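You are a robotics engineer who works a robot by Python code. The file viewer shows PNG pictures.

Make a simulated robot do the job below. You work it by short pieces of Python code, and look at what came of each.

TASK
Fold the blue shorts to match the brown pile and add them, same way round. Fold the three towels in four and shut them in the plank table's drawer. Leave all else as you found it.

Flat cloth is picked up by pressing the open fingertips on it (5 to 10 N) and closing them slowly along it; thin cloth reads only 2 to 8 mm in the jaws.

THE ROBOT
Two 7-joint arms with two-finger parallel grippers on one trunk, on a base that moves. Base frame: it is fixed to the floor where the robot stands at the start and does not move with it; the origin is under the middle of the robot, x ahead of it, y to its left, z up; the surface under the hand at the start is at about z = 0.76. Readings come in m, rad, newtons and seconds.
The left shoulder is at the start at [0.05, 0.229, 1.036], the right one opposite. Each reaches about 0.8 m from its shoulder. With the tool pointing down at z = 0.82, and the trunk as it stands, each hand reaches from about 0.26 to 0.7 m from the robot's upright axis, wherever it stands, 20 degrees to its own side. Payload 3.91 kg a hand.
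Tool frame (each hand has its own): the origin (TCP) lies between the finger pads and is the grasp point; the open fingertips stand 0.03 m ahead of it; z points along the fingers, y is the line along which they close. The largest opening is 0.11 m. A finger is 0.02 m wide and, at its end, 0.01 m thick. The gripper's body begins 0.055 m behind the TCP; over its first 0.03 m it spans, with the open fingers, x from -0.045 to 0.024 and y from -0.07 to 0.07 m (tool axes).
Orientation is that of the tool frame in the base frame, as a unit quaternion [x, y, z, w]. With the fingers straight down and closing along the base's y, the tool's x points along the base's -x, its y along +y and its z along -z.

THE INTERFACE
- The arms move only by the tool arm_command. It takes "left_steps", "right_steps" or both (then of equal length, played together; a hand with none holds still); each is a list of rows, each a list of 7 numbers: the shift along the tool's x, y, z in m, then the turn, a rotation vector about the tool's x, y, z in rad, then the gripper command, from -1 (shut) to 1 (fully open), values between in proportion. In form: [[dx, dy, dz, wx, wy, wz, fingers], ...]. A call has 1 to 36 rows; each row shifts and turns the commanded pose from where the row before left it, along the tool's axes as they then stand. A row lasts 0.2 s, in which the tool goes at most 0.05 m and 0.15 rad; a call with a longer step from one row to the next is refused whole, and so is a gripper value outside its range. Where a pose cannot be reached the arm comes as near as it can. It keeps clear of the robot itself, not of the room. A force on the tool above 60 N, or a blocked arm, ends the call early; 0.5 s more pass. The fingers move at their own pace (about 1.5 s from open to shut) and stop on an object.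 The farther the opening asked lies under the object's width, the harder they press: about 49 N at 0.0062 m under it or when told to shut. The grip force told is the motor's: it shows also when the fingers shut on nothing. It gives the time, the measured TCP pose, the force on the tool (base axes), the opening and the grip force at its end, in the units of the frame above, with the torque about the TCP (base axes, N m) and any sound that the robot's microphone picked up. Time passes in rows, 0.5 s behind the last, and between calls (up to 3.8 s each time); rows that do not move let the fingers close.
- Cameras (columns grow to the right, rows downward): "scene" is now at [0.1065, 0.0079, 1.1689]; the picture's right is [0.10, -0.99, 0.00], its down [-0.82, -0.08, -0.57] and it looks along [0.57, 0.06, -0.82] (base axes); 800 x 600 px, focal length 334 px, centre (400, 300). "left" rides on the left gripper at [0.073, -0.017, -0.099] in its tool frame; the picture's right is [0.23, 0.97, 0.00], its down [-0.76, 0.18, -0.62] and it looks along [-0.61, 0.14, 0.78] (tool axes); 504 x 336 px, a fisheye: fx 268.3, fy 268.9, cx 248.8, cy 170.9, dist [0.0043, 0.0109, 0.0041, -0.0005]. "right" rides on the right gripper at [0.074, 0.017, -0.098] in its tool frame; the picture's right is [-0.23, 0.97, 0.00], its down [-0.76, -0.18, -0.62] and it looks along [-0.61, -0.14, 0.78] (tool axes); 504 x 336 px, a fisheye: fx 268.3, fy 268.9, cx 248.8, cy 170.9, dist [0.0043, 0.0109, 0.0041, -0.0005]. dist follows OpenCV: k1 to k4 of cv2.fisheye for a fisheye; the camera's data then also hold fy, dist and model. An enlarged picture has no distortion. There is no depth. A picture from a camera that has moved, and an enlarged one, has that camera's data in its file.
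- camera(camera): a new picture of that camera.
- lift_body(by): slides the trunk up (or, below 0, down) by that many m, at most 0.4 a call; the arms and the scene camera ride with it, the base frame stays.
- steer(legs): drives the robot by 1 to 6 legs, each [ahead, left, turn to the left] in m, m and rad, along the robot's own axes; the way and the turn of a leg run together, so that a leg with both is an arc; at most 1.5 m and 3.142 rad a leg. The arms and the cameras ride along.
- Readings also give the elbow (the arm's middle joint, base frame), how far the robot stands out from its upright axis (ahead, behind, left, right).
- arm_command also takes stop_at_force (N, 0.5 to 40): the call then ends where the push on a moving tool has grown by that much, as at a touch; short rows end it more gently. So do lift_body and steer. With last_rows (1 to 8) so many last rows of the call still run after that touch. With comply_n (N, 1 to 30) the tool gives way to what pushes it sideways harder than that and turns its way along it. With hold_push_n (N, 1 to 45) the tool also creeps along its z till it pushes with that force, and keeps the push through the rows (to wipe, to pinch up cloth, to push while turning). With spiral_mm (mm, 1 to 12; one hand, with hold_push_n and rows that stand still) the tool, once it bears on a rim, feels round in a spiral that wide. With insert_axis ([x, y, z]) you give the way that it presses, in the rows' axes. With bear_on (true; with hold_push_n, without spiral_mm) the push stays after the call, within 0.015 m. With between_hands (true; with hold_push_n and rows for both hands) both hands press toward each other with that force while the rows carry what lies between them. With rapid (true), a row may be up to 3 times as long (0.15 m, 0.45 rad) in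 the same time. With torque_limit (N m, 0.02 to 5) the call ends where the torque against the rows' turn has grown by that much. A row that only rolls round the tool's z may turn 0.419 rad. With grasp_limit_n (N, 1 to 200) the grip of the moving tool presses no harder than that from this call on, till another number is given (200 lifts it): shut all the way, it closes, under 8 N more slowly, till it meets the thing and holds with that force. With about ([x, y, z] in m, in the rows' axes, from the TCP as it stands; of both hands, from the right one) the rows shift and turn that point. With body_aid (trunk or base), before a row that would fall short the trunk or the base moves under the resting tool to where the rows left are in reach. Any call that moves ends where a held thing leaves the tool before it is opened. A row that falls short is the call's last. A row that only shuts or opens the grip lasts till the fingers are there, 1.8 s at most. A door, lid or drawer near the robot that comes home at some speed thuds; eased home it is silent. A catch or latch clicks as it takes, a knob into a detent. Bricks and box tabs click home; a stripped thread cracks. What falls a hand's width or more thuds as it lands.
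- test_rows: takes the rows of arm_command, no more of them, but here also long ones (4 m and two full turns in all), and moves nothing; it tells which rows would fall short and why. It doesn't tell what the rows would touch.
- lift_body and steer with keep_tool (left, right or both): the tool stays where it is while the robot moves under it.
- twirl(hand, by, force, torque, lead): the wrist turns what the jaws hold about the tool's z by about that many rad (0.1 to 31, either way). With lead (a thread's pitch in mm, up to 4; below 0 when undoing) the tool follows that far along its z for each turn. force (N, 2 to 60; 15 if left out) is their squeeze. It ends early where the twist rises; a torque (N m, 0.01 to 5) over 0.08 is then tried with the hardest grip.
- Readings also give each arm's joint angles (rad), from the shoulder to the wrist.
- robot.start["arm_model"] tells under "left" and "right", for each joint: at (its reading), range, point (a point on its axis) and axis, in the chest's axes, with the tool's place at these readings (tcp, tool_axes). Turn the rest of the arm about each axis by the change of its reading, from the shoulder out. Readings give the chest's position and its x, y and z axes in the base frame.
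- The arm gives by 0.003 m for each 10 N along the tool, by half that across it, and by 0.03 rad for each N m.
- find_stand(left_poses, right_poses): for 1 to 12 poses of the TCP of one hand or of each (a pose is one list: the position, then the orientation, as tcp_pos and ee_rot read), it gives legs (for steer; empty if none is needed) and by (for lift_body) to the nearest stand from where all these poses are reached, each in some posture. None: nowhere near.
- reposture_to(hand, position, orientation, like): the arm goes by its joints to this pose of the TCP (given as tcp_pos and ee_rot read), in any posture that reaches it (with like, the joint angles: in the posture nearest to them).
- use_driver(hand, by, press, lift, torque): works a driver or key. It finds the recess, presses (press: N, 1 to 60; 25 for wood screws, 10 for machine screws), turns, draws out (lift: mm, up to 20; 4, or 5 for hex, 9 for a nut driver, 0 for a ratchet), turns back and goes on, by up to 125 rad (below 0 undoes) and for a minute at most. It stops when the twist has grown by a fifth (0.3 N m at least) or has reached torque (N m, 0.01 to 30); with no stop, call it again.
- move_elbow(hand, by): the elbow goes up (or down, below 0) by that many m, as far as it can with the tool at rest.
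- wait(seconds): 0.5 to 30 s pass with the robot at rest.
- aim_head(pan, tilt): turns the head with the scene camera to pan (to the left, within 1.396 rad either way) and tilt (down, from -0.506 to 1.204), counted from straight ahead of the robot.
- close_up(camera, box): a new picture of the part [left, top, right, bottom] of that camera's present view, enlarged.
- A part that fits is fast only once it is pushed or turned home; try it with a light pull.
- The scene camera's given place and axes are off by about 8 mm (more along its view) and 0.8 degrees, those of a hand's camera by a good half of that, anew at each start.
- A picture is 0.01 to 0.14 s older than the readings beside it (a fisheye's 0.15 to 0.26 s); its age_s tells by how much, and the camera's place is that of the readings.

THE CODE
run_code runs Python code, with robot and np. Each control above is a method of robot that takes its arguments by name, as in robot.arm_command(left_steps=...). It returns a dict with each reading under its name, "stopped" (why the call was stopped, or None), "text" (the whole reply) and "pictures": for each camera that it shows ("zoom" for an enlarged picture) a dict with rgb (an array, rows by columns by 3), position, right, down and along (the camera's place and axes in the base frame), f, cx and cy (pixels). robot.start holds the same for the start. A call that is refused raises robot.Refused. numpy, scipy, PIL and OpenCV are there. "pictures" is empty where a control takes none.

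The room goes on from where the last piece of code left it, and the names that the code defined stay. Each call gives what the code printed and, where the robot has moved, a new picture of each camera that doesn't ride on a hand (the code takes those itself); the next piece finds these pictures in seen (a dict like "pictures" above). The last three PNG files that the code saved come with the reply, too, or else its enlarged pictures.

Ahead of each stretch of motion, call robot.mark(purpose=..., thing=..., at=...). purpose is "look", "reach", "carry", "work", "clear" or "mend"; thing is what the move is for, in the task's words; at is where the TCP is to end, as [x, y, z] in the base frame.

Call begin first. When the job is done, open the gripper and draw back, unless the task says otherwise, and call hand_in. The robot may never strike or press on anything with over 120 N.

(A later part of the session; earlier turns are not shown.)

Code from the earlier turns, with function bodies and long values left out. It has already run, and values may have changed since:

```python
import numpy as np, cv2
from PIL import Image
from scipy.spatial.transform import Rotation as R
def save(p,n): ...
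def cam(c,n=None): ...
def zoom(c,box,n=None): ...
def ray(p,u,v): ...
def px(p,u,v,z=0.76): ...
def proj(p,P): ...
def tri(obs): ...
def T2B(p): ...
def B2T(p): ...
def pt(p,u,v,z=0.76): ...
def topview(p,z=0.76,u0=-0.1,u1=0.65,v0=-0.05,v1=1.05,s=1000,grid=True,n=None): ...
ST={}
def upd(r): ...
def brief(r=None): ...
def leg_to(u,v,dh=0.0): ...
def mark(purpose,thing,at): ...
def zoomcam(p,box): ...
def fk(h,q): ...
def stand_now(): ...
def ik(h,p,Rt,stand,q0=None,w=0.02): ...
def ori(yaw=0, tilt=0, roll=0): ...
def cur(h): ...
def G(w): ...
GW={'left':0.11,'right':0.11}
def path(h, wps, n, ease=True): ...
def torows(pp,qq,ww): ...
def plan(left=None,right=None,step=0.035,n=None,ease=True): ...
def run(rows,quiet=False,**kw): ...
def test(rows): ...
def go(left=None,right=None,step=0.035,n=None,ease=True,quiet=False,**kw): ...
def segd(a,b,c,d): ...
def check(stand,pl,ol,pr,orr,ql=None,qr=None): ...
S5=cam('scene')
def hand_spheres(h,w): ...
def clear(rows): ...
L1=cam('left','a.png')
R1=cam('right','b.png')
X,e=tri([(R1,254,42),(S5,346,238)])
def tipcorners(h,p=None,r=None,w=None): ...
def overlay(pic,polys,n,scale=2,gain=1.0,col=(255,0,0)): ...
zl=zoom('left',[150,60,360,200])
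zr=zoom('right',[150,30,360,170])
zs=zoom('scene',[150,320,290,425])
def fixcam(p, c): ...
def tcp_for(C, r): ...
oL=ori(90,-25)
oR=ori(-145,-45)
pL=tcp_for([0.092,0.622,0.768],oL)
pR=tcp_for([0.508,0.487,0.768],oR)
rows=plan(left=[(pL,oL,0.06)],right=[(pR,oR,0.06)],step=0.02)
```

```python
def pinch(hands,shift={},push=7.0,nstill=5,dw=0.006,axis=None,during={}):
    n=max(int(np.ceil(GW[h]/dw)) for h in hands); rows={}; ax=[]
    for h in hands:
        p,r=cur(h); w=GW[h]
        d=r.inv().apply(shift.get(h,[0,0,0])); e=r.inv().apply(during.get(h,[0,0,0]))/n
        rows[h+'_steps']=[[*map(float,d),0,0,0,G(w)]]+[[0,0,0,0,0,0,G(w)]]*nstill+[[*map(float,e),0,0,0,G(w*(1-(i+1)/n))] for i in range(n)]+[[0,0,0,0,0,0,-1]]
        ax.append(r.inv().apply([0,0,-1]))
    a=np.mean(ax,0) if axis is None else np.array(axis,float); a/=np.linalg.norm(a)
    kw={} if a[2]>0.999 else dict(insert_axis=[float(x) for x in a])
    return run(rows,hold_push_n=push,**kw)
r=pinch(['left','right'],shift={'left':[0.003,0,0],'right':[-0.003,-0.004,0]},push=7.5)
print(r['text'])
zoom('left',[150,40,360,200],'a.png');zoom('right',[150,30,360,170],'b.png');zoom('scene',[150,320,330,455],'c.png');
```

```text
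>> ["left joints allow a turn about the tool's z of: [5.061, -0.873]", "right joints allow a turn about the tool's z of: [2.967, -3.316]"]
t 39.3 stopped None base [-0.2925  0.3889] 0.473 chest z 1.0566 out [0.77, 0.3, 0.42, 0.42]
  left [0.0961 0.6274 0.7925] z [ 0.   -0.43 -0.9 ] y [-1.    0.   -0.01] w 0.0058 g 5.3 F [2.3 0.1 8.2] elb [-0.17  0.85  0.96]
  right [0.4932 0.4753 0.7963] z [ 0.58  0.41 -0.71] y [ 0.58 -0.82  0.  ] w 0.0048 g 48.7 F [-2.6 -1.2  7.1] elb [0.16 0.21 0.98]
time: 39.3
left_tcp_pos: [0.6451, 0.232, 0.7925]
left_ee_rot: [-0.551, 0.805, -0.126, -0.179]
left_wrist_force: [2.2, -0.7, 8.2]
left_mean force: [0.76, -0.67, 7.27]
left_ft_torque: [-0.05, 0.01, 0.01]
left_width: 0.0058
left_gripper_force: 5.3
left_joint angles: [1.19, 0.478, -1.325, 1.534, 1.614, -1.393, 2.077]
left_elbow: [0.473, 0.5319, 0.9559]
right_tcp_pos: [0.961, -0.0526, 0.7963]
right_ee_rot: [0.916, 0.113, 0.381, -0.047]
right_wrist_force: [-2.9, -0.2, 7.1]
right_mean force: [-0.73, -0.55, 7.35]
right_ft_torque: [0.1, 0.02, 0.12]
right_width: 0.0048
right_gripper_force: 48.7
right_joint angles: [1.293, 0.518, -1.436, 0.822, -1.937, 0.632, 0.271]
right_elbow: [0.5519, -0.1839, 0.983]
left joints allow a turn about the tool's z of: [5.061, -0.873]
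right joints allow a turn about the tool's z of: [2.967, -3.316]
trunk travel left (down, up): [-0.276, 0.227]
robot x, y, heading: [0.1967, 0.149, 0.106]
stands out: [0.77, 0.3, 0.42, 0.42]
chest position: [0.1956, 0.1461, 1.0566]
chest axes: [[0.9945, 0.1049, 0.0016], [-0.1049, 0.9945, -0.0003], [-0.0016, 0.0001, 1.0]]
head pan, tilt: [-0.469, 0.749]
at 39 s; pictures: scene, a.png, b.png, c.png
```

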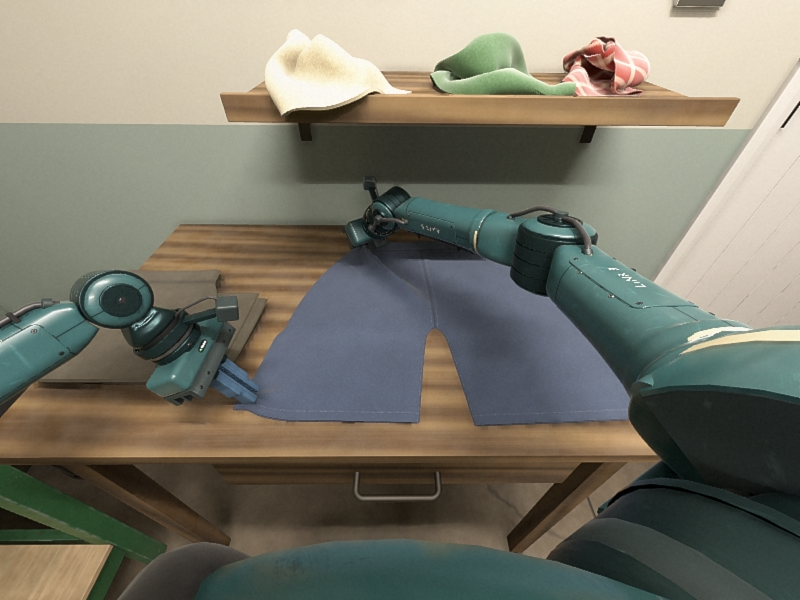

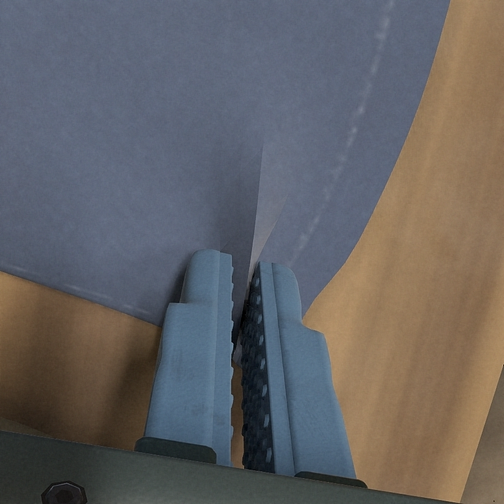

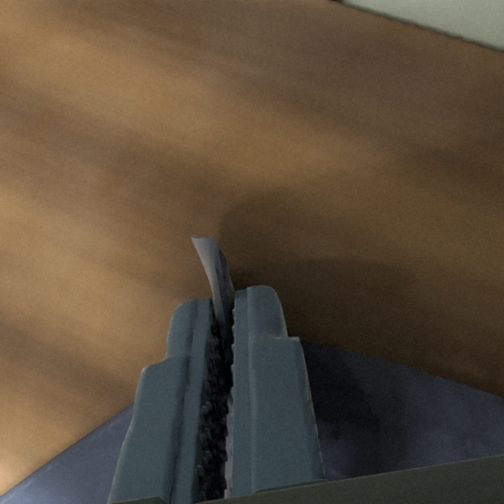

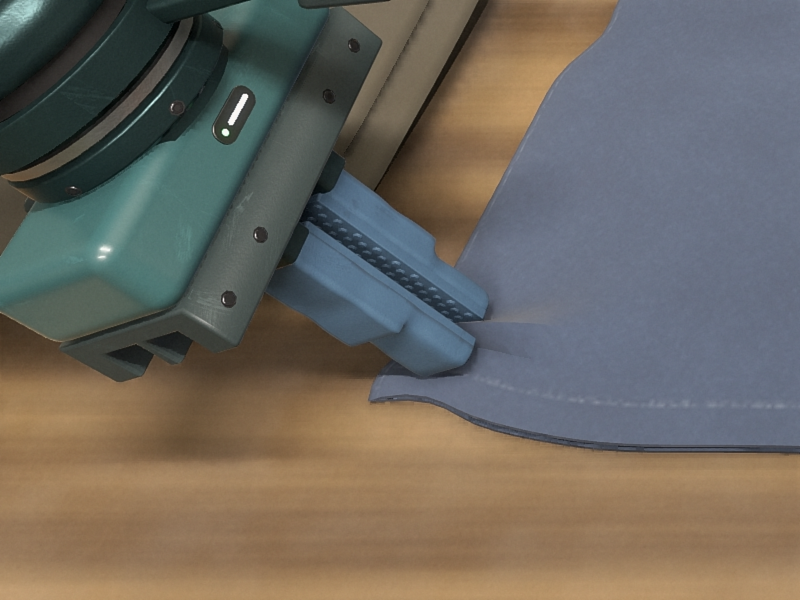

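```python
mark('work','blue shorts, leg onto leg',[0.096,0.05,0.80])
rows=plan(left=[([0.096,0.60,0.845],ori(90,-20),0),([0.096,0.50,0.92],ori(90,-5),0)],
          right=[([0.491,0.472,0.825],ori(-145,-49),0),([0.485,0.44,0.865],ori(-145,-55),0)],step=0.022)
clear(rows);test(rows)
run(rows)
cam('left','a.png');cam('right','b.png');
```

```text
left {'shelf': (0.136, 8), 'table': (0.079, 0)} lowest tip 0.775
right {'shelf': (0.034, 8), 'table': (0.05, 0), 'wall': (0.094, 0)} lowest tip 0.775
test 9 rows: every row is in reach
  >> ["left joints allow a turn about the tool's z of: [5.585, -0.349]", "right joints allow a turn about the tool's z of: [3.316, -4.363]"]
t 41.6 stopped None base [-0.2925  0.3889] 0.473 chest z 1.0579 out [0.75, 0.3, 0.3, 0.49]
  left [0.0969 0.5005 0.9148] z [-0.01 -0.09 -1.  ] y [-1.   -0.    0.01] w 0.0033 g 49.2 F [ 0.7  0.3 -0.4] elb [-0.08  0.76  1.05]
  right [0.4851 0.4395 0.8604] z [ 0.67  0.47 -0.57] y [ 0.57 -0.82  0.  ] w 0.0046 g 48.5 F [ 0.9 -0.5  0.4] elb [0.15 0.13 1.  ]
at 42 s; pictures: scene, a.png, b.png
```

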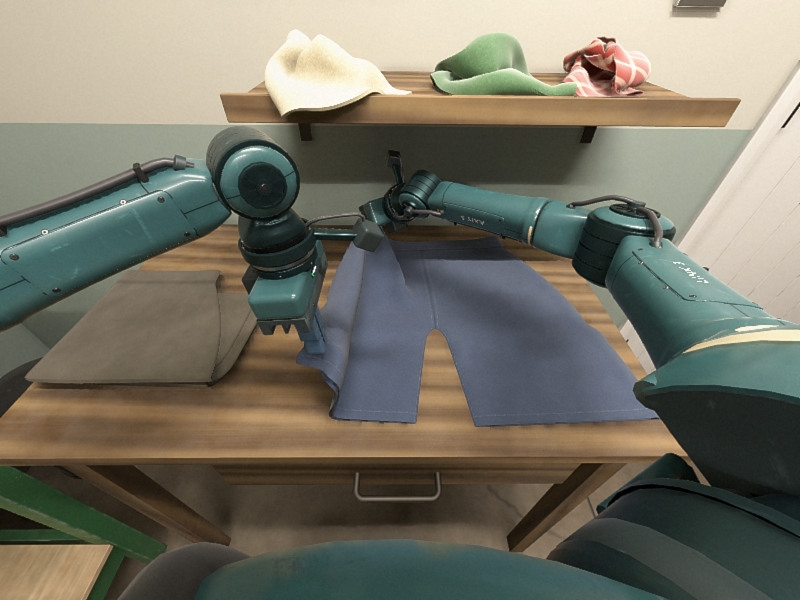

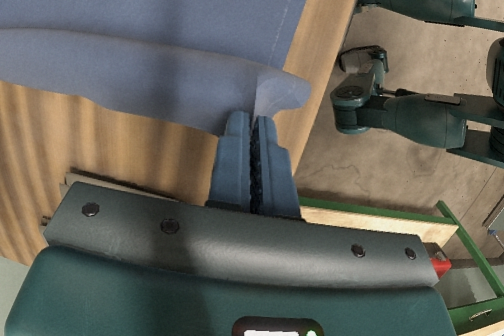

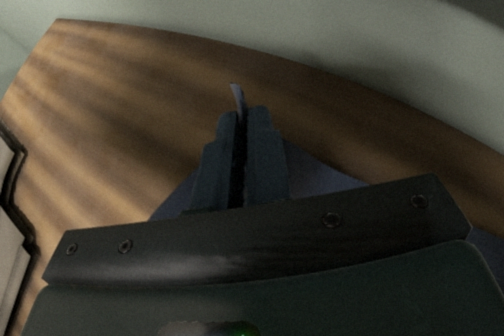

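```python
brief(robot.steer(legs=[leg_to(-0.288,0.18,np.radians(27))]))
brief(robot.steer(legs=[leg_to(-0.288,0.065,np.radians(27))],keep_tool='right'))
brief(robot.aim_head(pan=-0.15,tilt=0.8))
L2=cam('left','a.png');R2=cam('right','b.png');S7=cam('scene')
```

```text
t 44.7 stopped None base [-0.2835  0.1735] 0.475 chest z 1.0576 out [0.75, 0.3, 0.3, 0.49]
  left [0.1054 0.2928 0.9148] z [-0.01 -0.09 -1.  ] y [-1.   -0.    0.01] w 0.0033 g 49.3 F [ 0.5  0.3 -0.7] elb [-0.07  0.55  1.05]
  right [0.4938 0.2336 0.8602] z [ 0.67  0.47 -0.57] y [ 0.58 -0.82  0.  ] w 0.0046 g 49.0 F [ 0.5 -0.7  0.3] elb [ 0.16 -0.08  1.  ]
t 48.0 stopped None base [-0.2871  0.0676] 0.48 chest z 1.0574 out [0.8, 0.3, 0.3, 0.4]
  left [0.1021 0.1824 0.9146] z [-0.01 -0.09 -1.  ] y [-1.   -0.    0.01] w 0.0033 g 48.6 F [ 2.6  0.9 -0.8] elb [-0.07  0.44  1.05]
  right [0.4935 0.2347 0.8602] z [ 0.67  0.47 -0.58] y [ 0.58 -0.82  0.  ] w 0.0048 g 49.3 F [-1.9 -1.3  0.5] elb [ 0.17 -0.08  1.  ]
t 49.3 stopped None base [-0.2871  0.0676] 0.48 chest z 1.0574 out [0.8, 0.3, 0.3, 0.4]
  left [0.1024 0.1825 0.9144] z [-0.01 -0.08 -1.  ] y [-1.   -0.    0.01] w 0.0033 g 49.1 F [ 2.2  1.  -0.6] elb [-0.07  0.44  1.05]
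  right [0.4931 0.2345 0.8604] z [ 0.67  0.47 -0.58] y [ 0.57 -0.82  0.  ] w 0.0048 g 48.8 F [-1.1 -1.3  0.4] elb [ 0.16 -0.08  1.  ]
at 49 s; pictures: scene, a.png, b.png
```

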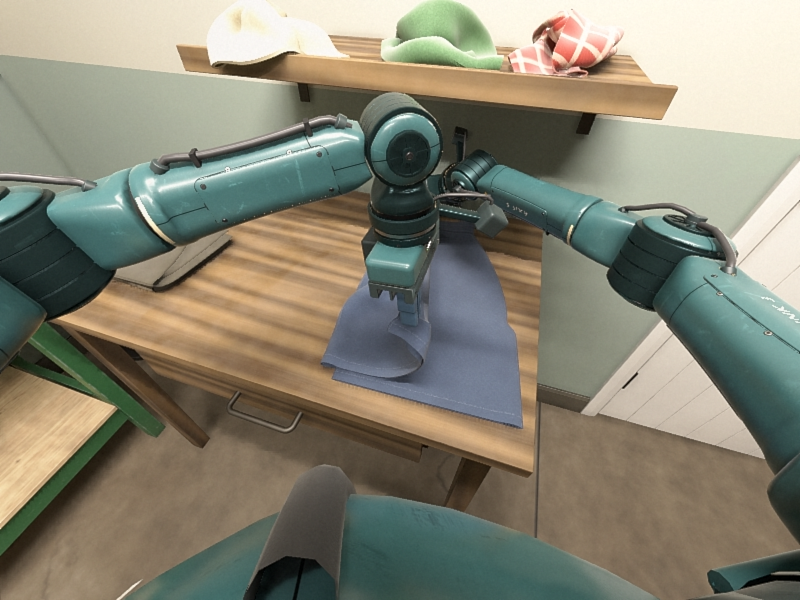

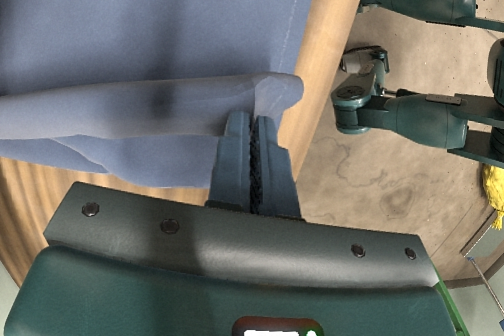

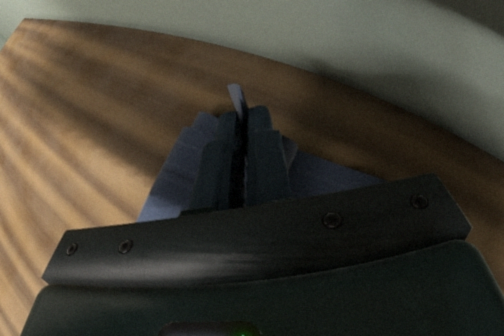

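```python
zoom('scene',[300,250,540,430],'a.png')
topview(fixcam(S7,'scene'),z=0.762,u0=-0.02,u1=0.6,v0=-0.05,v1=0.5,s=1400,n='b.png')
zoom('right',[120,40,380,240],'c.png');
```

```text
at 49 s; pictures: a.png, b.png, c.png
```

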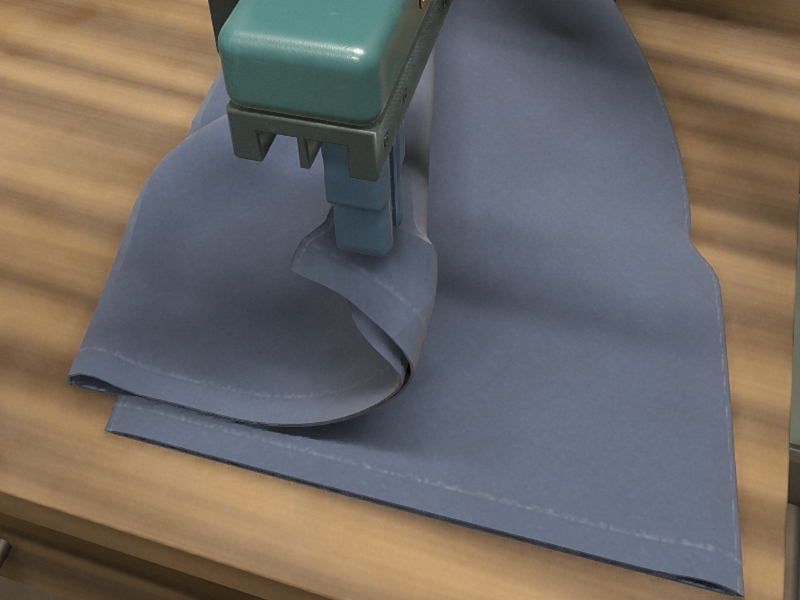

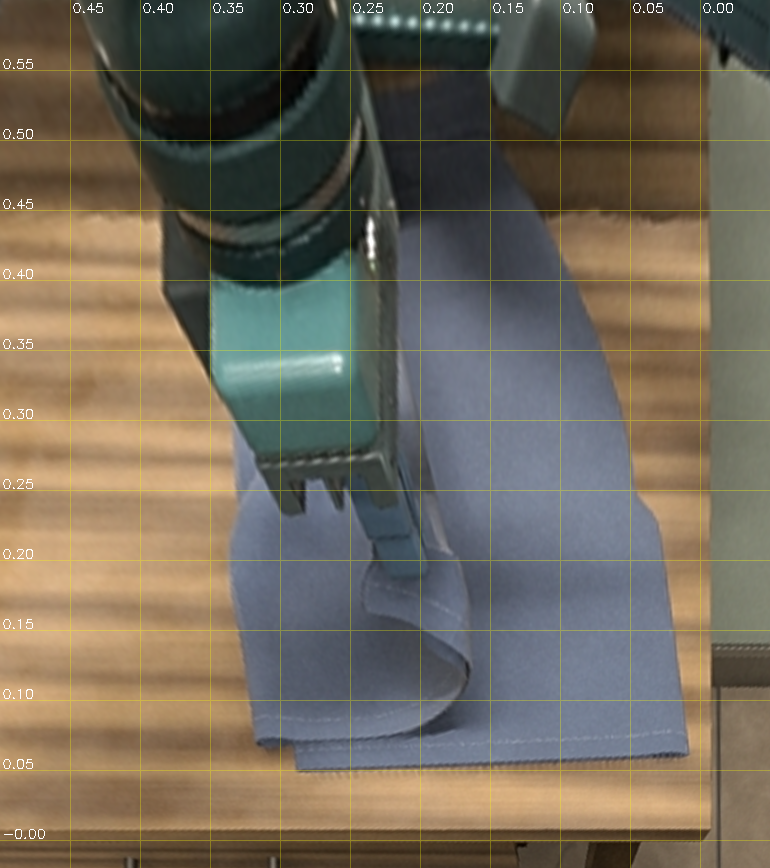

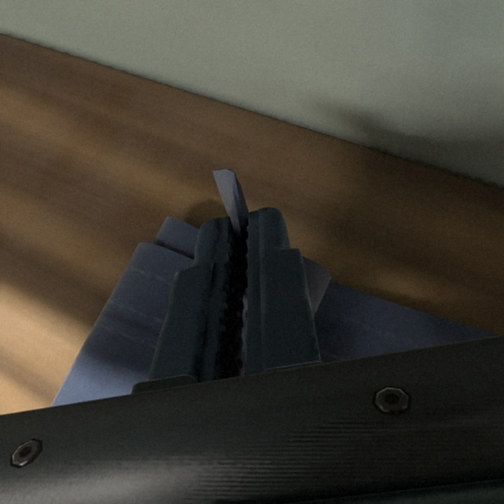

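```python
oL=ori(80,22); oR=ori(-150,-50)
rows=plan(left=[([0.097,0.12,0.885],ori(86,8),0),(tcp_for([0.092,0.078,0.795],oL),oL,0)],
          right=[(tcp_for([0.503,0.205,0.792],oR),oR,0)],step=0.02)
clear(rows);t=test(rows)
print(stand_now()); check(stand_now(),tcp_for([0.092,0.078,0.795],oL),oL,tcp_for([0.503,0.205,0.792],oR),oR)
```

```text
left {'shelf': (0.129, 0), 'table': (0.102, 8)} lowest tip 0.795
right {'shelf': (0.04, 0), 'table': (0.061, 8), 'wall': (0.101, 0)} lowest tip 0.792
test 9 rows: left hand would fall short: row 9 (row 9: joint 2 at its end (1 is at the shoulder); short by 0.01 m and 0.035 rad; no clear posture reaches the last pose from here; it does with the base -0.071 m ahead and -0.071 to the left; it does with the tool turned by [-0.122, -0.209, -0.105] rad about the base axes; with body_aid the robot looks for a place from which the rows are in reach)
(np.float64(-0.28645651458061333), np.float64(0.06717339692413117), np.float64(0.48047030579293065), np.float64(1.0574))
[-0.29  0.07  0.48  1.06] l q[ 1.36 -0.37 -1.57  1.36  1.17 -1.88  2.6 ] e0.012/0.05 elb[-0.04  0.3   1.  ] | r q[ 1.29  0.48 -1.4   0.92 -2.27  0.67  0.64] e0.000/0.00 elb[ 0.16 -0.1   0.98] gap 0.13
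at 49 s; pictures: scene
```

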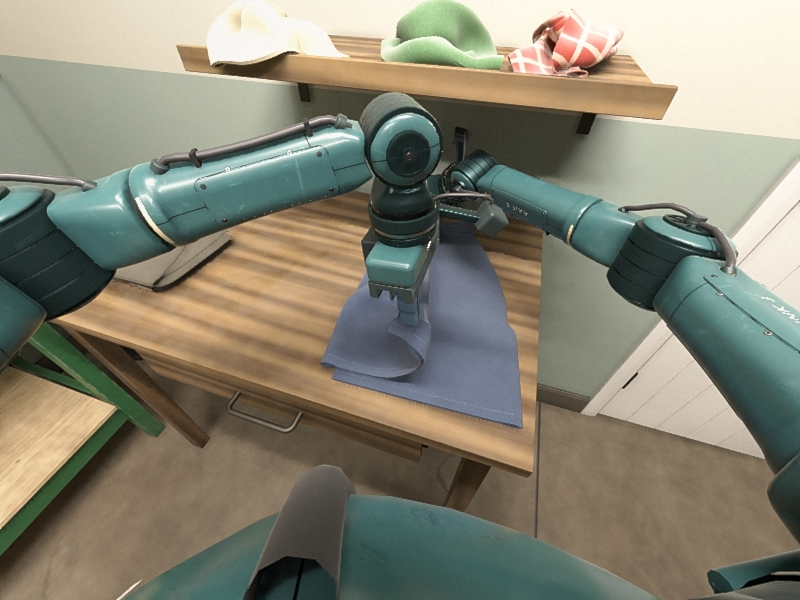

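```python
oL=ori(82,12); oR=ori(-150,-50)
rows=plan(left=[([0.097,0.12,0.885],ori(86,5),0),(tcp_for([0.092,0.08,0.80],oL),oL,0)],
          right=[(tcp_for([0.503,0.205,0.792],oR),oR,0)],step=0.02)
clear(rows);t=test(rows)
if 'every row' in t:
    run(rows)
    zoom('scene',[300,200,580,430],'a.png');cam('left','b.png');zoom('right',[100,20,400,240],'c.png')
```

```text
left {'shelf': (0.13, 0), 'table': (0.109, 6)} lowest tip 0.800
right {'shelf': (0.041, 0), 'table': (0.061, 6), 'wall': (0.101, 0)} lowest tip 0.792
test 7 rows: every row is in reach
  >> ["left joints allow a turn about the tool's z of: [5.585, -0.349]", "right joints allow a turn about the tool's z of: [1.571, -4.014]"]
t 51.3 stopped None base [-0.2871  0.0676] 0.48 chest z 1.0574 out [0.78, 0.3, 0.3, 0.42]
  left [0.0936 0.0849 0.8319] z [ 0.04  0.21 -0.98] y [-0.99  0.14 -0.01] w 0.0034 g 49.1 F [ 5.   1.9 -0.4] elb [-0.04  0.32  1.03]
  right [0.4875 0.1966 0.8192] z [ 0.66  0.39 -0.64] y [ 0.5  -0.86  0.  ] w 0.0048 g 48.8 F [-4.1 -2.   0.3] elb [ 0.16 -0.1   0.98]
at 51 s; pictures: scene, a.png, b.png, c.png
```

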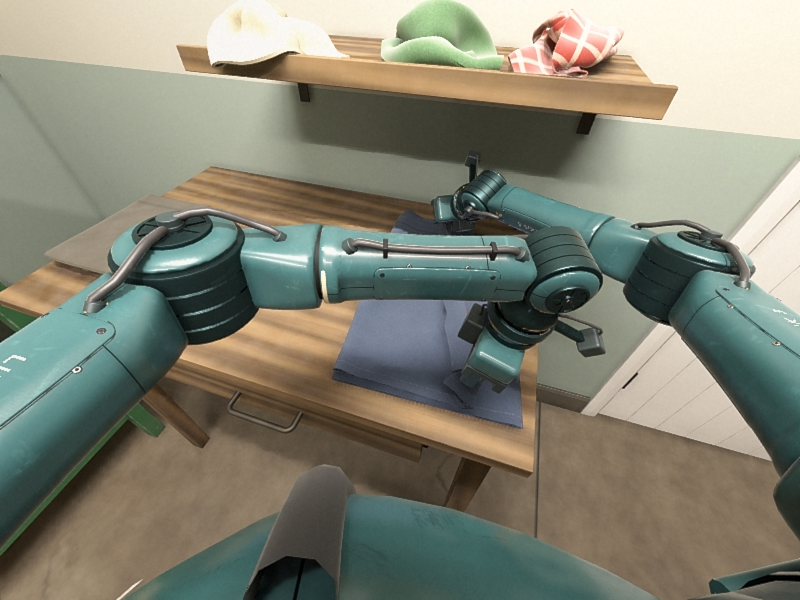

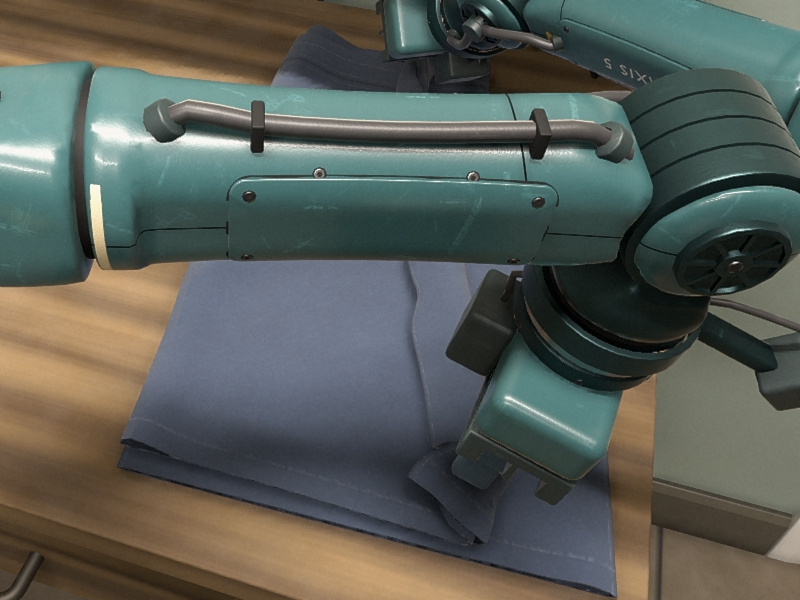

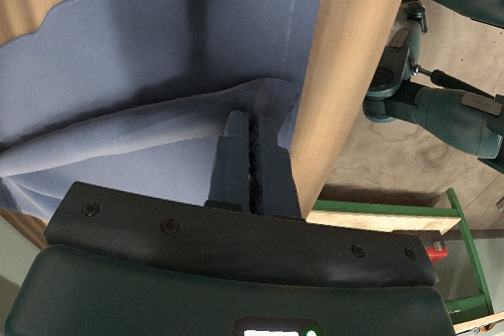

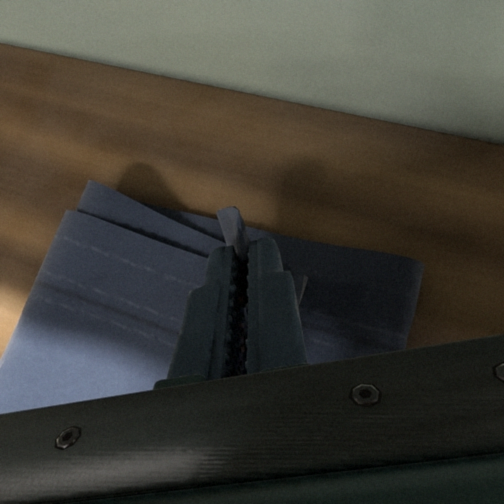

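```python
zr=fixcam(zoom('right',[100,20,400,240]),'right')
for n,(u,v) in dict(spine=(88,182),spinetop=(65,212),cornerR=(422,262),fin=(230,208)).items(): print(n,pt(zr,u,v,0.768))
topview(fixcam(cam('left'),'left'),z=0.775,u0=-0.02,u1=0.45,v0=-0.05,v1=0.35,s=1600,n='a.png')
topview(fixcam(cam('right'),'right'),z=0.768,u0=0.35,u1=0.62,v0=0.05,v1=0.42,s=2000,n='b.png');
zoom('left',[0,0,336,260],'c.png');
```

```text
spine [0.5322 0.3244 0.768 ]
spinetop [0.5114 0.3302 0.768 ]
cornerR [0.5431 0.1399 0.768 ]
fin [0.5416 0.2381 0.768 ]
at 51 s; pictures: a.png, b.png, c.png
```

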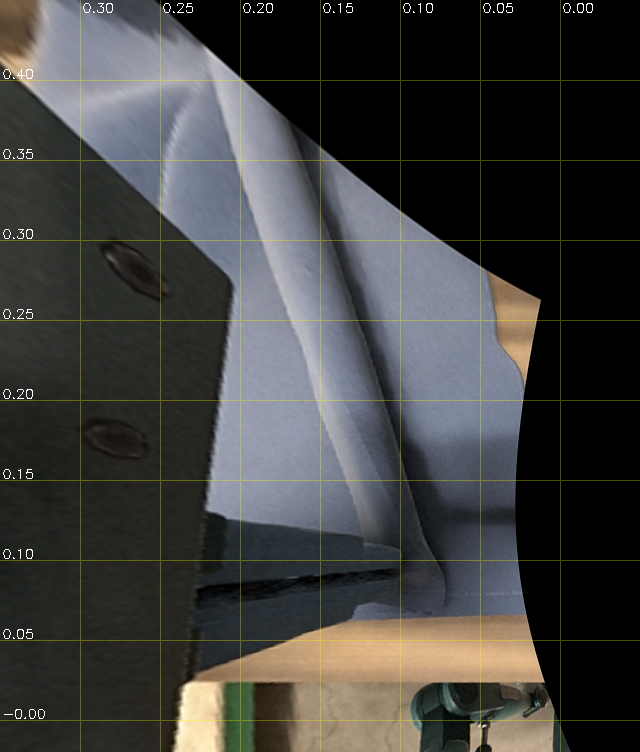

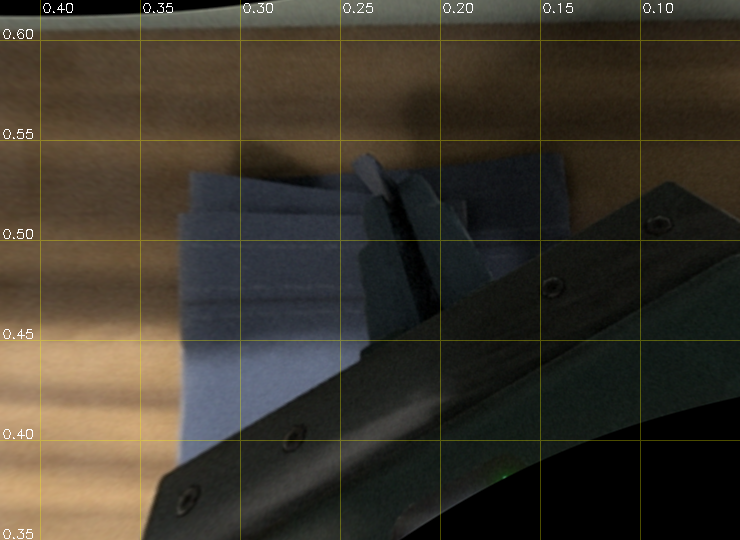

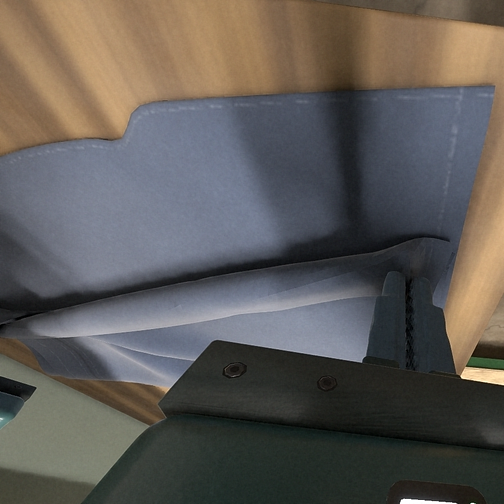

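```python
mark('clear','blue shorts waist',[0.33,0.0,0.86])
p,r=cur('right')
rows=plan(right=[(p+[0,-0.012,-0.004],r,0.035),(p+[-0.005,-0.05,0.004],r,0.06),(p+[-0.04,-0.12,0.03],r,0.06)],n=10,ease=False)
clear(rows);t=test(rows)
run(rows)
cam('right','a.png');zoom('left',[0,0,336,260],'b.png');zoom('scene',[300,200,580,430],'c.png');
```

```text
right {'shelf': (0.037, 9), 'table': (0.057, 0), 'wall': (0.108, 0)} lowest tip 0.788
test 10 rows: every row is in reach
  >> ["right joints allow a turn about the tool's z of: [3.142, -4.363]"]
t 53.9 stopped None base [-0.2871  0.0676] 0.48 chest z 1.0574 out [0.69, 0.3, 0.3, 0.53]
  left [0.0919 0.0838 0.8313] z [ 0.03  0.2  -0.98] y [-0.99  0.14  0.  ] w 0.0033 g 48.9 F [ 0.5  0.4 -0.4] elb [-0.04  0.32  1.03]
  right [0.4486 0.0765 0.8487] z [ 0.66  0.38 -0.64] y [ 0.5  -0.86  0.  ] w 0.0595 g 0.1 F [ 1.1 -1.1  0.7] elb [ 0.14 -0.24  1.  ]
at 54 s; pictures: scene, a.png, b.png, c.png
```

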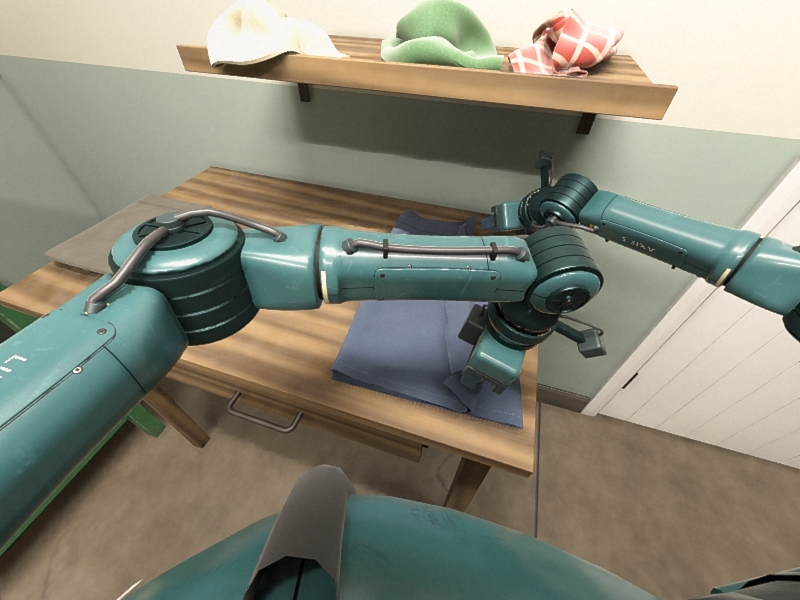

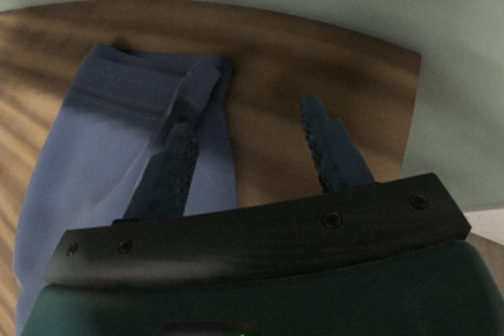

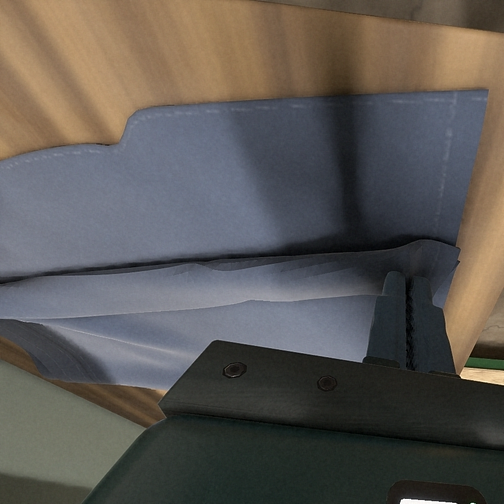

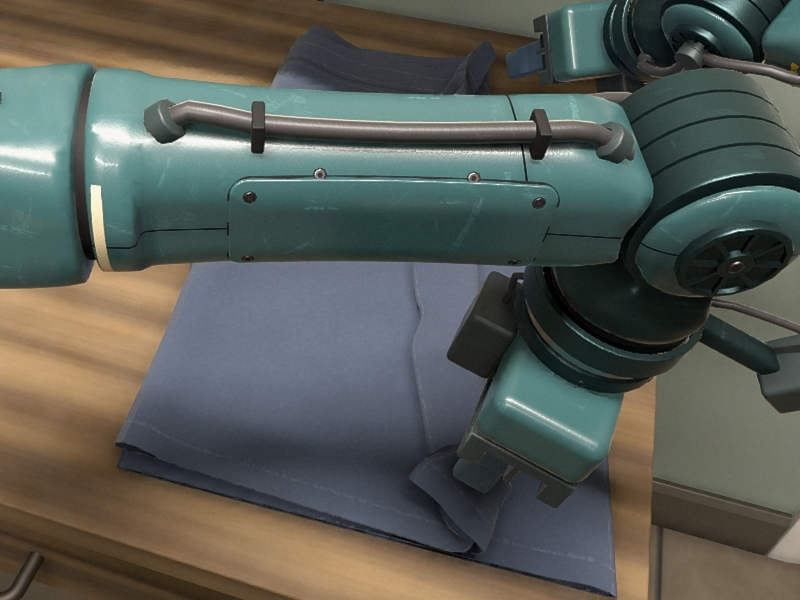

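```python
mark('work','blue shorts, hem corner',[0.09,0.02,0.81])
brief(robot.steer(legs=[leg_to(-0.275,0.07,0.0)],keep_tool='left'))
brief(robot.aim_head(pan=0.15,tilt=0.85))
for tl in (25,32,40):
    oL=ori(85,tl)
    rows=plan(left=[(tcp_for([0.09,0.055,0.79],oL),oL,0)],step=0.02); clear(rows); test(rows)
zoom('scene',[280,200,600,440],'a.png');
```

```text
t 58.2 stopped None base [-0.2752  0.0703] -0.001 chest z 1.0575 out [0.69, 0.3, 0.32, 0.53]
  left [0.0919 0.0858 0.8318] z [ 0.03  0.2  -0.98] y [-0.99  0.14 -0.  ] w 0.0033 g 49.3 F [ 0.4  0.5 -0.1] elb [0.07 0.34 0.97]
  right [ 0.3841 -0.2575  0.8488] z [ 0.76  0.04 -0.64] y [ 0.05 -1.    0.  ] w 0.0595 g 0.1 F [ 0.2 -1.3  0.5] elb [-0.03 -0.39  1.  ]
t 59.4 stopped None base [-0.2751  0.0704] -0.001 chest z 1.0575 out [0.69, 0.3, 0.32, 0.53]
  left [0.0922 0.0858 0.8316] z [ 0.03  0.21 -0.98] y [-0.99  0.14 -0.  ] w 0.0033 g 49.5 F [ 0.1  0.6 -0.4] elb [0.07 0.34 0.97]
  right [ 0.3845 -0.2572  0.8487] z [ 0.76  0.04 -0.64] y [ 0.05 -1.    0.  ] w 0.0595 g 0.0 F [ 0.7 -1.2  0.2] elb [-0.03 -0.39  1.  ]
left {'table': (0.096, 3)} lowest tip 0.790
test 4 rows: left hand would fall short: row 2, 3, 4 (row 2: joint 6, 7 at its end (1 is at the shoulder); short by 0.011 m and 0.07 rad; another posture of the arm reaches the last pose; with body_aid the robot looks for a place from which the rows are in reach)
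left {'table': (0.092, 5)} lowest tip 0.790
test 6 rows: left hand would fall short: row 2, 3, 4, 5, 6 (row 2: joint 6, 7 at its end (1 is at the shoulder); short by 0.006 m and 0.052 rad; another posture of the arm reaches the last pose; with body_aid the robot looks for a place from which the rows are in reach)
left {'table': (0.087, 8)} lowest tip 0.790
test 9 rows: left hand would fall short: row 2, 3, 4, 5, 6, 7 (row 2: joint 6, 7 at its end (1 is at the shoulder); short by 0.003 m and 0.035 rad; another posture of the arm reaches the last pose; with body_aid the robot looks for a place from which the rows are in reach)
at 59 s; pictures: scene, a.png
```

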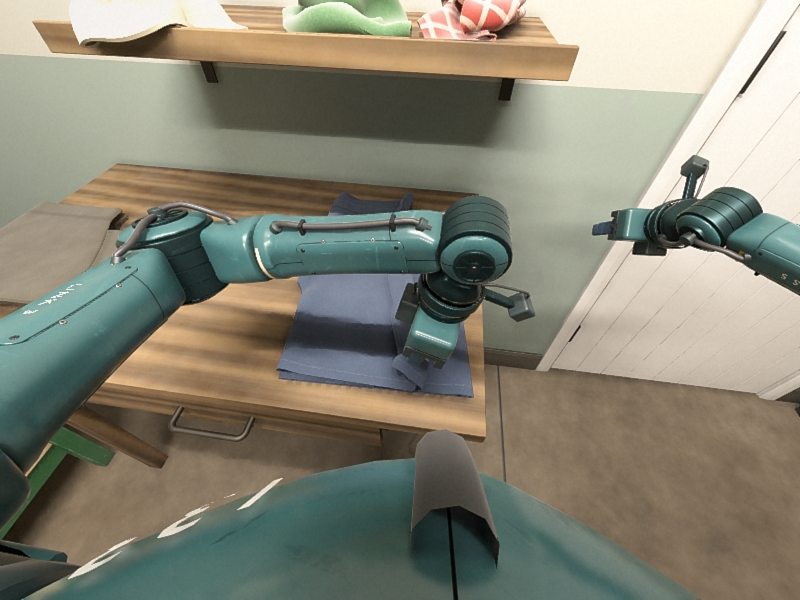

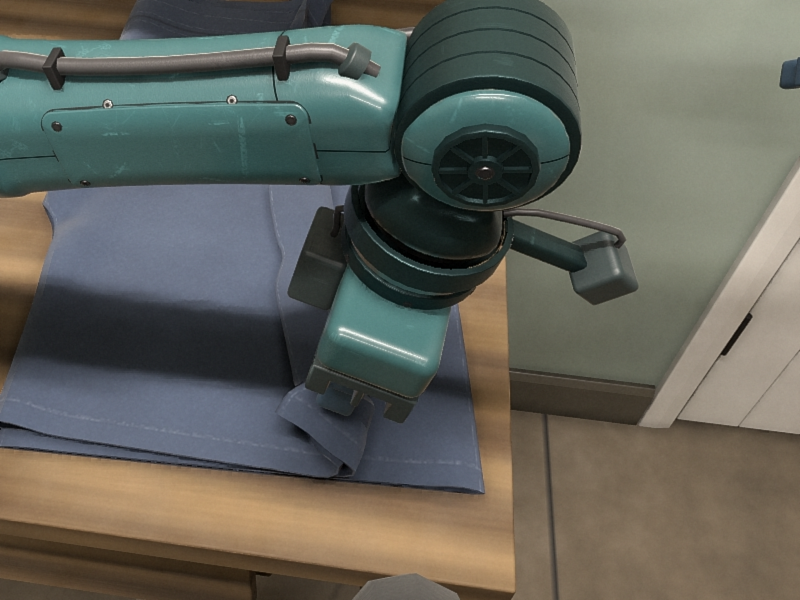

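```python
print(ST['left_joint angles'])
for yaw,tl in ((75,15),(70,25),(65,35),(60,45)):
    oL=ori(yaw,tl)
    rows=plan(left=[(tcp_for([0.09,0.05,0.785],oL),oL,0)],step=0.02); print(yaw,tl); test(rows)
    for dz in (0,0.1,0.2):
        s=stand_now(); q,e,er,pts=ik('left',tcp_for([0.09,0.05,0.785],oL),oL,(s[0],s[1],s[2],s[3]+dz)); print('   ',dz,q.round(2),round(e,3),round(er,3),pts[3].round(2))
```

```text
[1.271, 0.206, -1.4, 1.836, 1.283, -1.955, 3.007]
75 15
test 3 rows: every row is in reach
    0 [ 1.25  0.08 -1.44  1.73  1.2  -1.98  2.9 ] 0.0 0.0 [0.07 0.3  0.96]
    0.1 [ 1.    0.08 -1.47  1.62  0.91 -1.88  2.79] 0.0 0.0 [0.04 0.3  0.99]
    0.2 [ 0.81  0.04 -1.5   1.39  0.7  -1.7   2.67] 0.0 0.0 [0.   0.29 1.04]
70 25
test 6 rows: every row is in reach
    0 [ 1.38 -0.02 -1.61  1.67  1.28 -1.98  2.9 ] 0.0 0.0 [0.08 0.27 1.  ]
    0.1 [ 1.03 -0.02 -1.57  1.54  0.87 -1.98  2.75] 0.0 0.0 [0.04 0.27 1.  ]
    0.2 [ 0.77 -0.06 -1.52  1.29  0.55 -1.83  2.59] 0.0 0.0 [-0.01  0.26  1.04]
65 35
test 9 rows: every row is in reach
    0 [ 1.49 -0.14 -1.77  1.61  1.33 -1.98  2.89] 0.0 0.0 [0.08 0.24 1.03]
    0.1 [ 1.15 -0.13 -1.77  1.46  0.96 -1.98  2.78] 0.0 0.0 [0.05 0.24 1.03]
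    0.2 [ 0.72 -0.16 -1.53  1.19  0.36 -1.92  2.49] 0.0 0.0 [-0.02  0.23  1.03]
60 45
test 12 rows: every row is in reach
    0 [ 1.57 -0.27 -1.92  1.57  1.38 -1.98  2.88] 0.0 0.0 [0.07 0.2  1.05]
    0.1 [ 1.23 -0.26 -1.96  1.39  1.04 -1.98  2.8 ] 0.0 0.0 [0.05 0.2  1.05]
    0.2 [ 0.67 -0.24 -1.58  1.08  0.18 -1.98  2.41] 0.0 0.0 [-0.04  0.21  1.02]
at 59 s; pictures: scene
```

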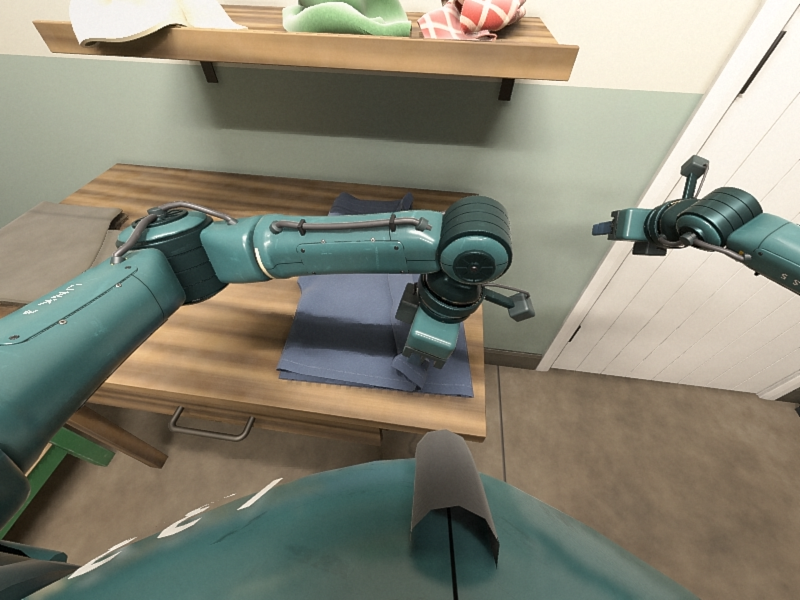

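```python
for tl in (58,52,45):
    oL=ori(62,tl)
    rows=plan(left=[(tcp_for([0.09,0.072,0.805],ori(66,28)),ori(66,28),0),(tcp_for([0.088,0.052,0.788],oL),oL,0)],step=0.035); clear(rows)
    if 'every row' in test(rows): break
run(rows)
zoom('scene',[280,200,600,440],'a.png');zoom('left',[0,0,336,260],'b.png');
```

```text
left {'table': (0.063, 8)} lowest tip 0.788
test 9 rows: left hand would fall short: row 9 (row 9: joint 2, 6 at its end (1 is at the shoulder); short by 0.005 m and 0.035 rad; no clear posture reaches the last pose from here; it does with the base -0.1 m ahead and 0.0 to the left; it does with the tool turned by [-0.105, -0.087, -0.227] rad about the base axes; with body_aid the robot looks for a place from which the rows are in reach)
left {'table': (0.071, 7)} lowest tip 0.788
test 8 rows: every row is in reach
  >> ["left joints allow a turn about the tool's z of: [5.934, 0.0]"]
t 61.4 stopped None base [-0.2751  0.0704] -0.001 chest z 1.057 out [0.69, 0.3, 0.3, 0.53]
  left [0.0801 0.0367 0.815 ] z [ 0.37  0.7  -0.61] y [-0.88  0.47 -0.  ] w 0.0033 g 49.2 F [ 0.8  0.8 -0.1] elb [0.05 0.16 1.08]
  right [ 0.3845 -0.2571  0.8489] z [ 0.76  0.04 -0.64] y [ 0.05 -1.    0.  ] w 0.0595 g 0.1 F [ 0.5 -0.9  0.5] elb [-0.03 -0.39  1.  ]
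at 62 s; pictures: scene, a.png, b.png
```

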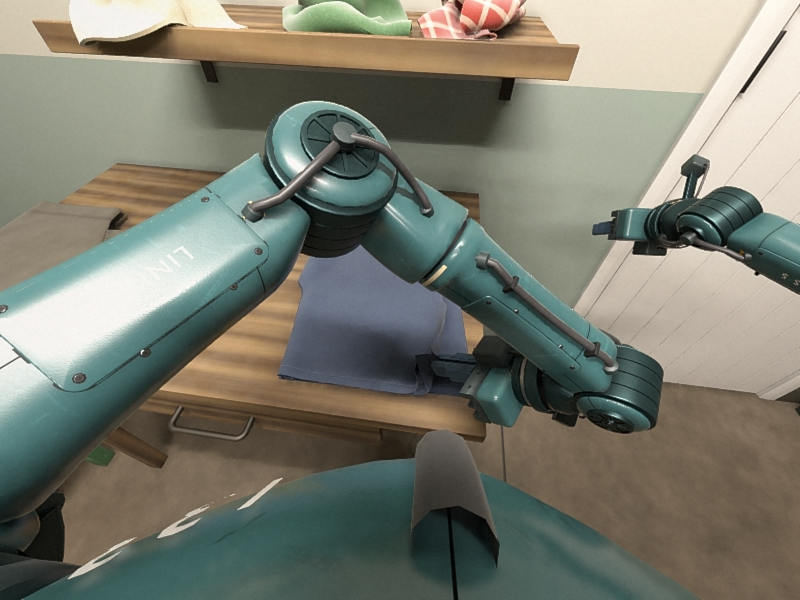

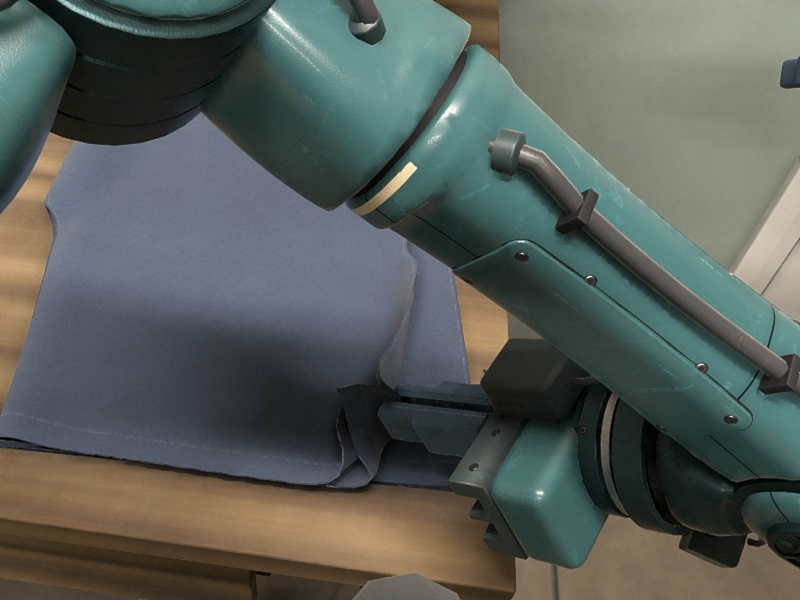

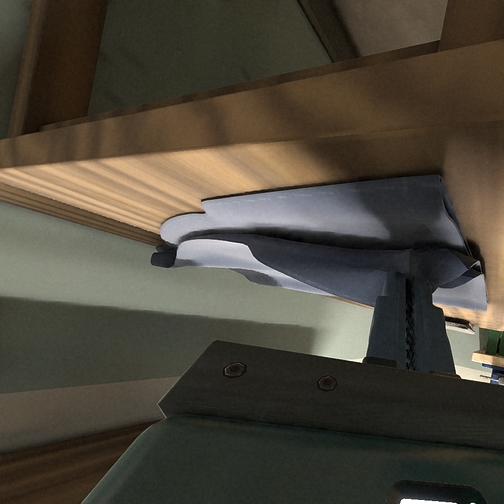

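```python
mark('clear','blue shorts hem',[0.2,0.33,0.90])
p,r=cur('left')
o1=ori(62,38);o2=ori(62,15)
pp=[(p+[-0.003,-0.006,0],r,0.03),(tcp_for([0.072,0.0,0.795],o1),o1,0.05),([0.08,0.02,0.88],o2,0.06)]
r1=plan(left=pp,n=11,ease=False);clear(r1)
if 'every row' in test(r1):
    run(r1)
    zoom('scene',[280,200,600,440],'a.png');cam('left','b.png')
```

```text
left {'table': (0.075, 0)} lowest tip 0.788
test 11 rows: every row is in reach
  >> ["left joints allow a turn about the tool's z of: [5.76, -0.175]"]
t 64.3 stopped None base [-0.2751  0.0704] -0.001 chest z 1.0565 out [0.69, 0.3, 0.3, 0.53]
  left [0.0795 0.0204 0.8801] z [ 0.12  0.23 -0.97] y [-0.88  0.47  0.  ] w 0.0601 g 0.0 F [ 0.1  0.3 -0.1] elb [0.08 0.28 1.09]
  right [ 0.3845 -0.2575  0.8488] z [ 0.76  0.04 -0.64] y [ 0.05 -1.    0.  ] w 0.0595 g 0.0 F [ 0.5 -1.3  0.7] elb [-0.03 -0.39  1.  ]
at 64 s; pictures: scene, a.png, b.png
```

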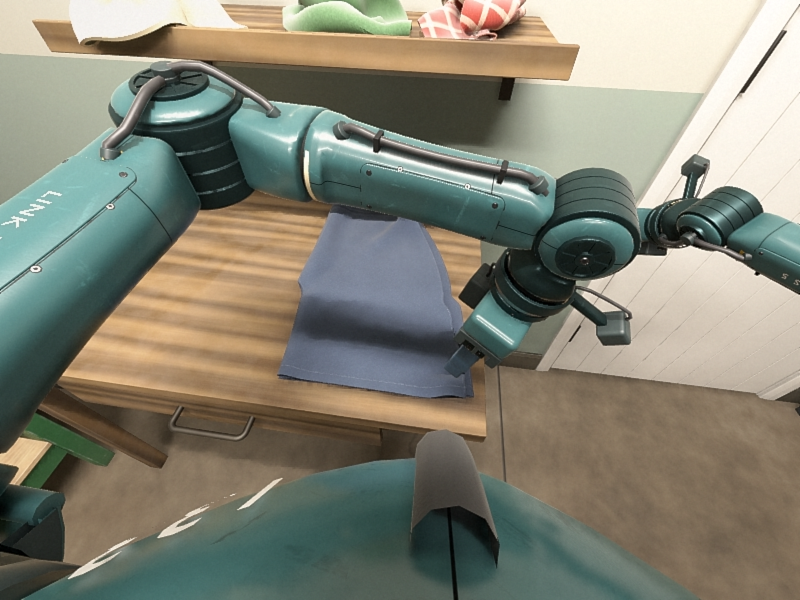

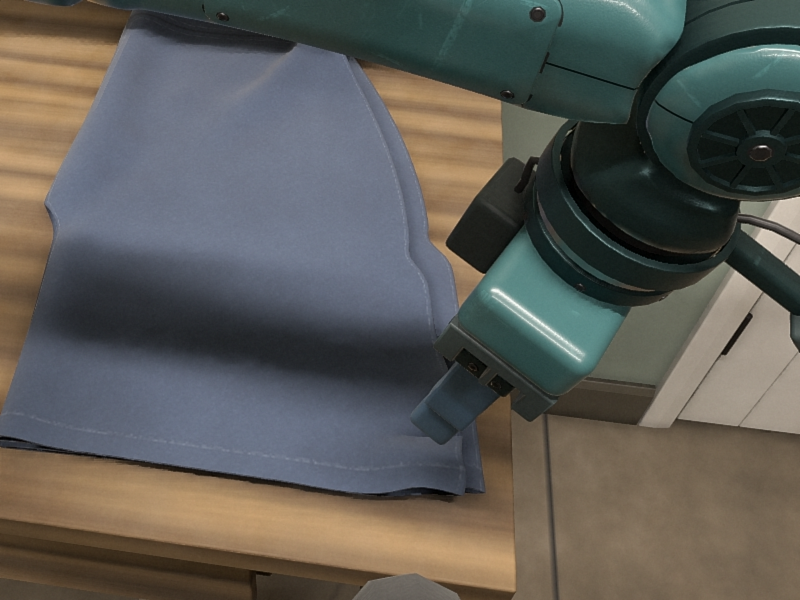

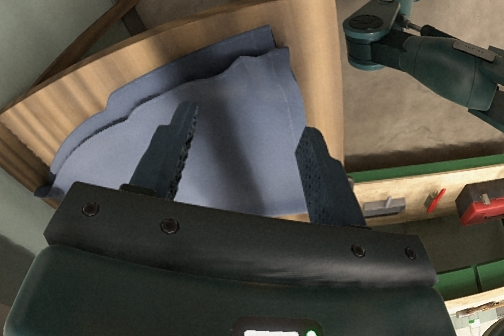

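```python
mark('reach','blue shorts, cross-fold line',[0.265,0.30,0.795])
rows=plan(left=[([0.13,0.18,0.87],ori(75,5),0.06),([0.20,0.33,0.84],ori(90,0),0.06)],
          right=[([0.28,-0.16,0.85],ori(-225,-20),0.06),([0.22,-0.03,0.84],ori(-270,0),0.06)],step=0.04)
clear(rows)
if 'every row' in test(rows):
    run(rows)
    S8=cam('scene');zoom('scene',[290,170,470,305],'a.png');L3=cam('left','b.png');R3=cam('right','c.png')
```

```text
left {'shelf': (0.042, 15), 'table': (0.119, 15)} lowest tip 0.810
right {'shelf': (0.019, 12), 'table': (0.122, 15)} lowest tip 0.810
test 16 rows: every row is in reach
  >> ["left joints allow a turn about the tool's z of: [5.236, -0.524]", "right joints allow a turn about the tool's z of: [0.524, -5.585]"]
t 67.9 stopped None base [-0.2751  0.0704] -0.001 chest z 1.0562 out [0.55, 0.3, 0.53, 0.41]
  left [0.2004 0.3303 0.8396] z [ 0.  0. -1.] y [-1. -0. -0.] w 0.0601 g 0.0 F [ 0.3 -0.3  0.3] elb [-0.02  0.53  1.05]
  right [ 0.2196 -0.0296  0.8402] z [-0. -0. -1.] y [-1.    0.01  0.  ] w 0.0595 g 0.1 F [-0.8 -0.5 -0.1] elb [ 0.05 -0.27  0.98]
at 68 s; pictures: scene, a.png, b.png, c.png
```

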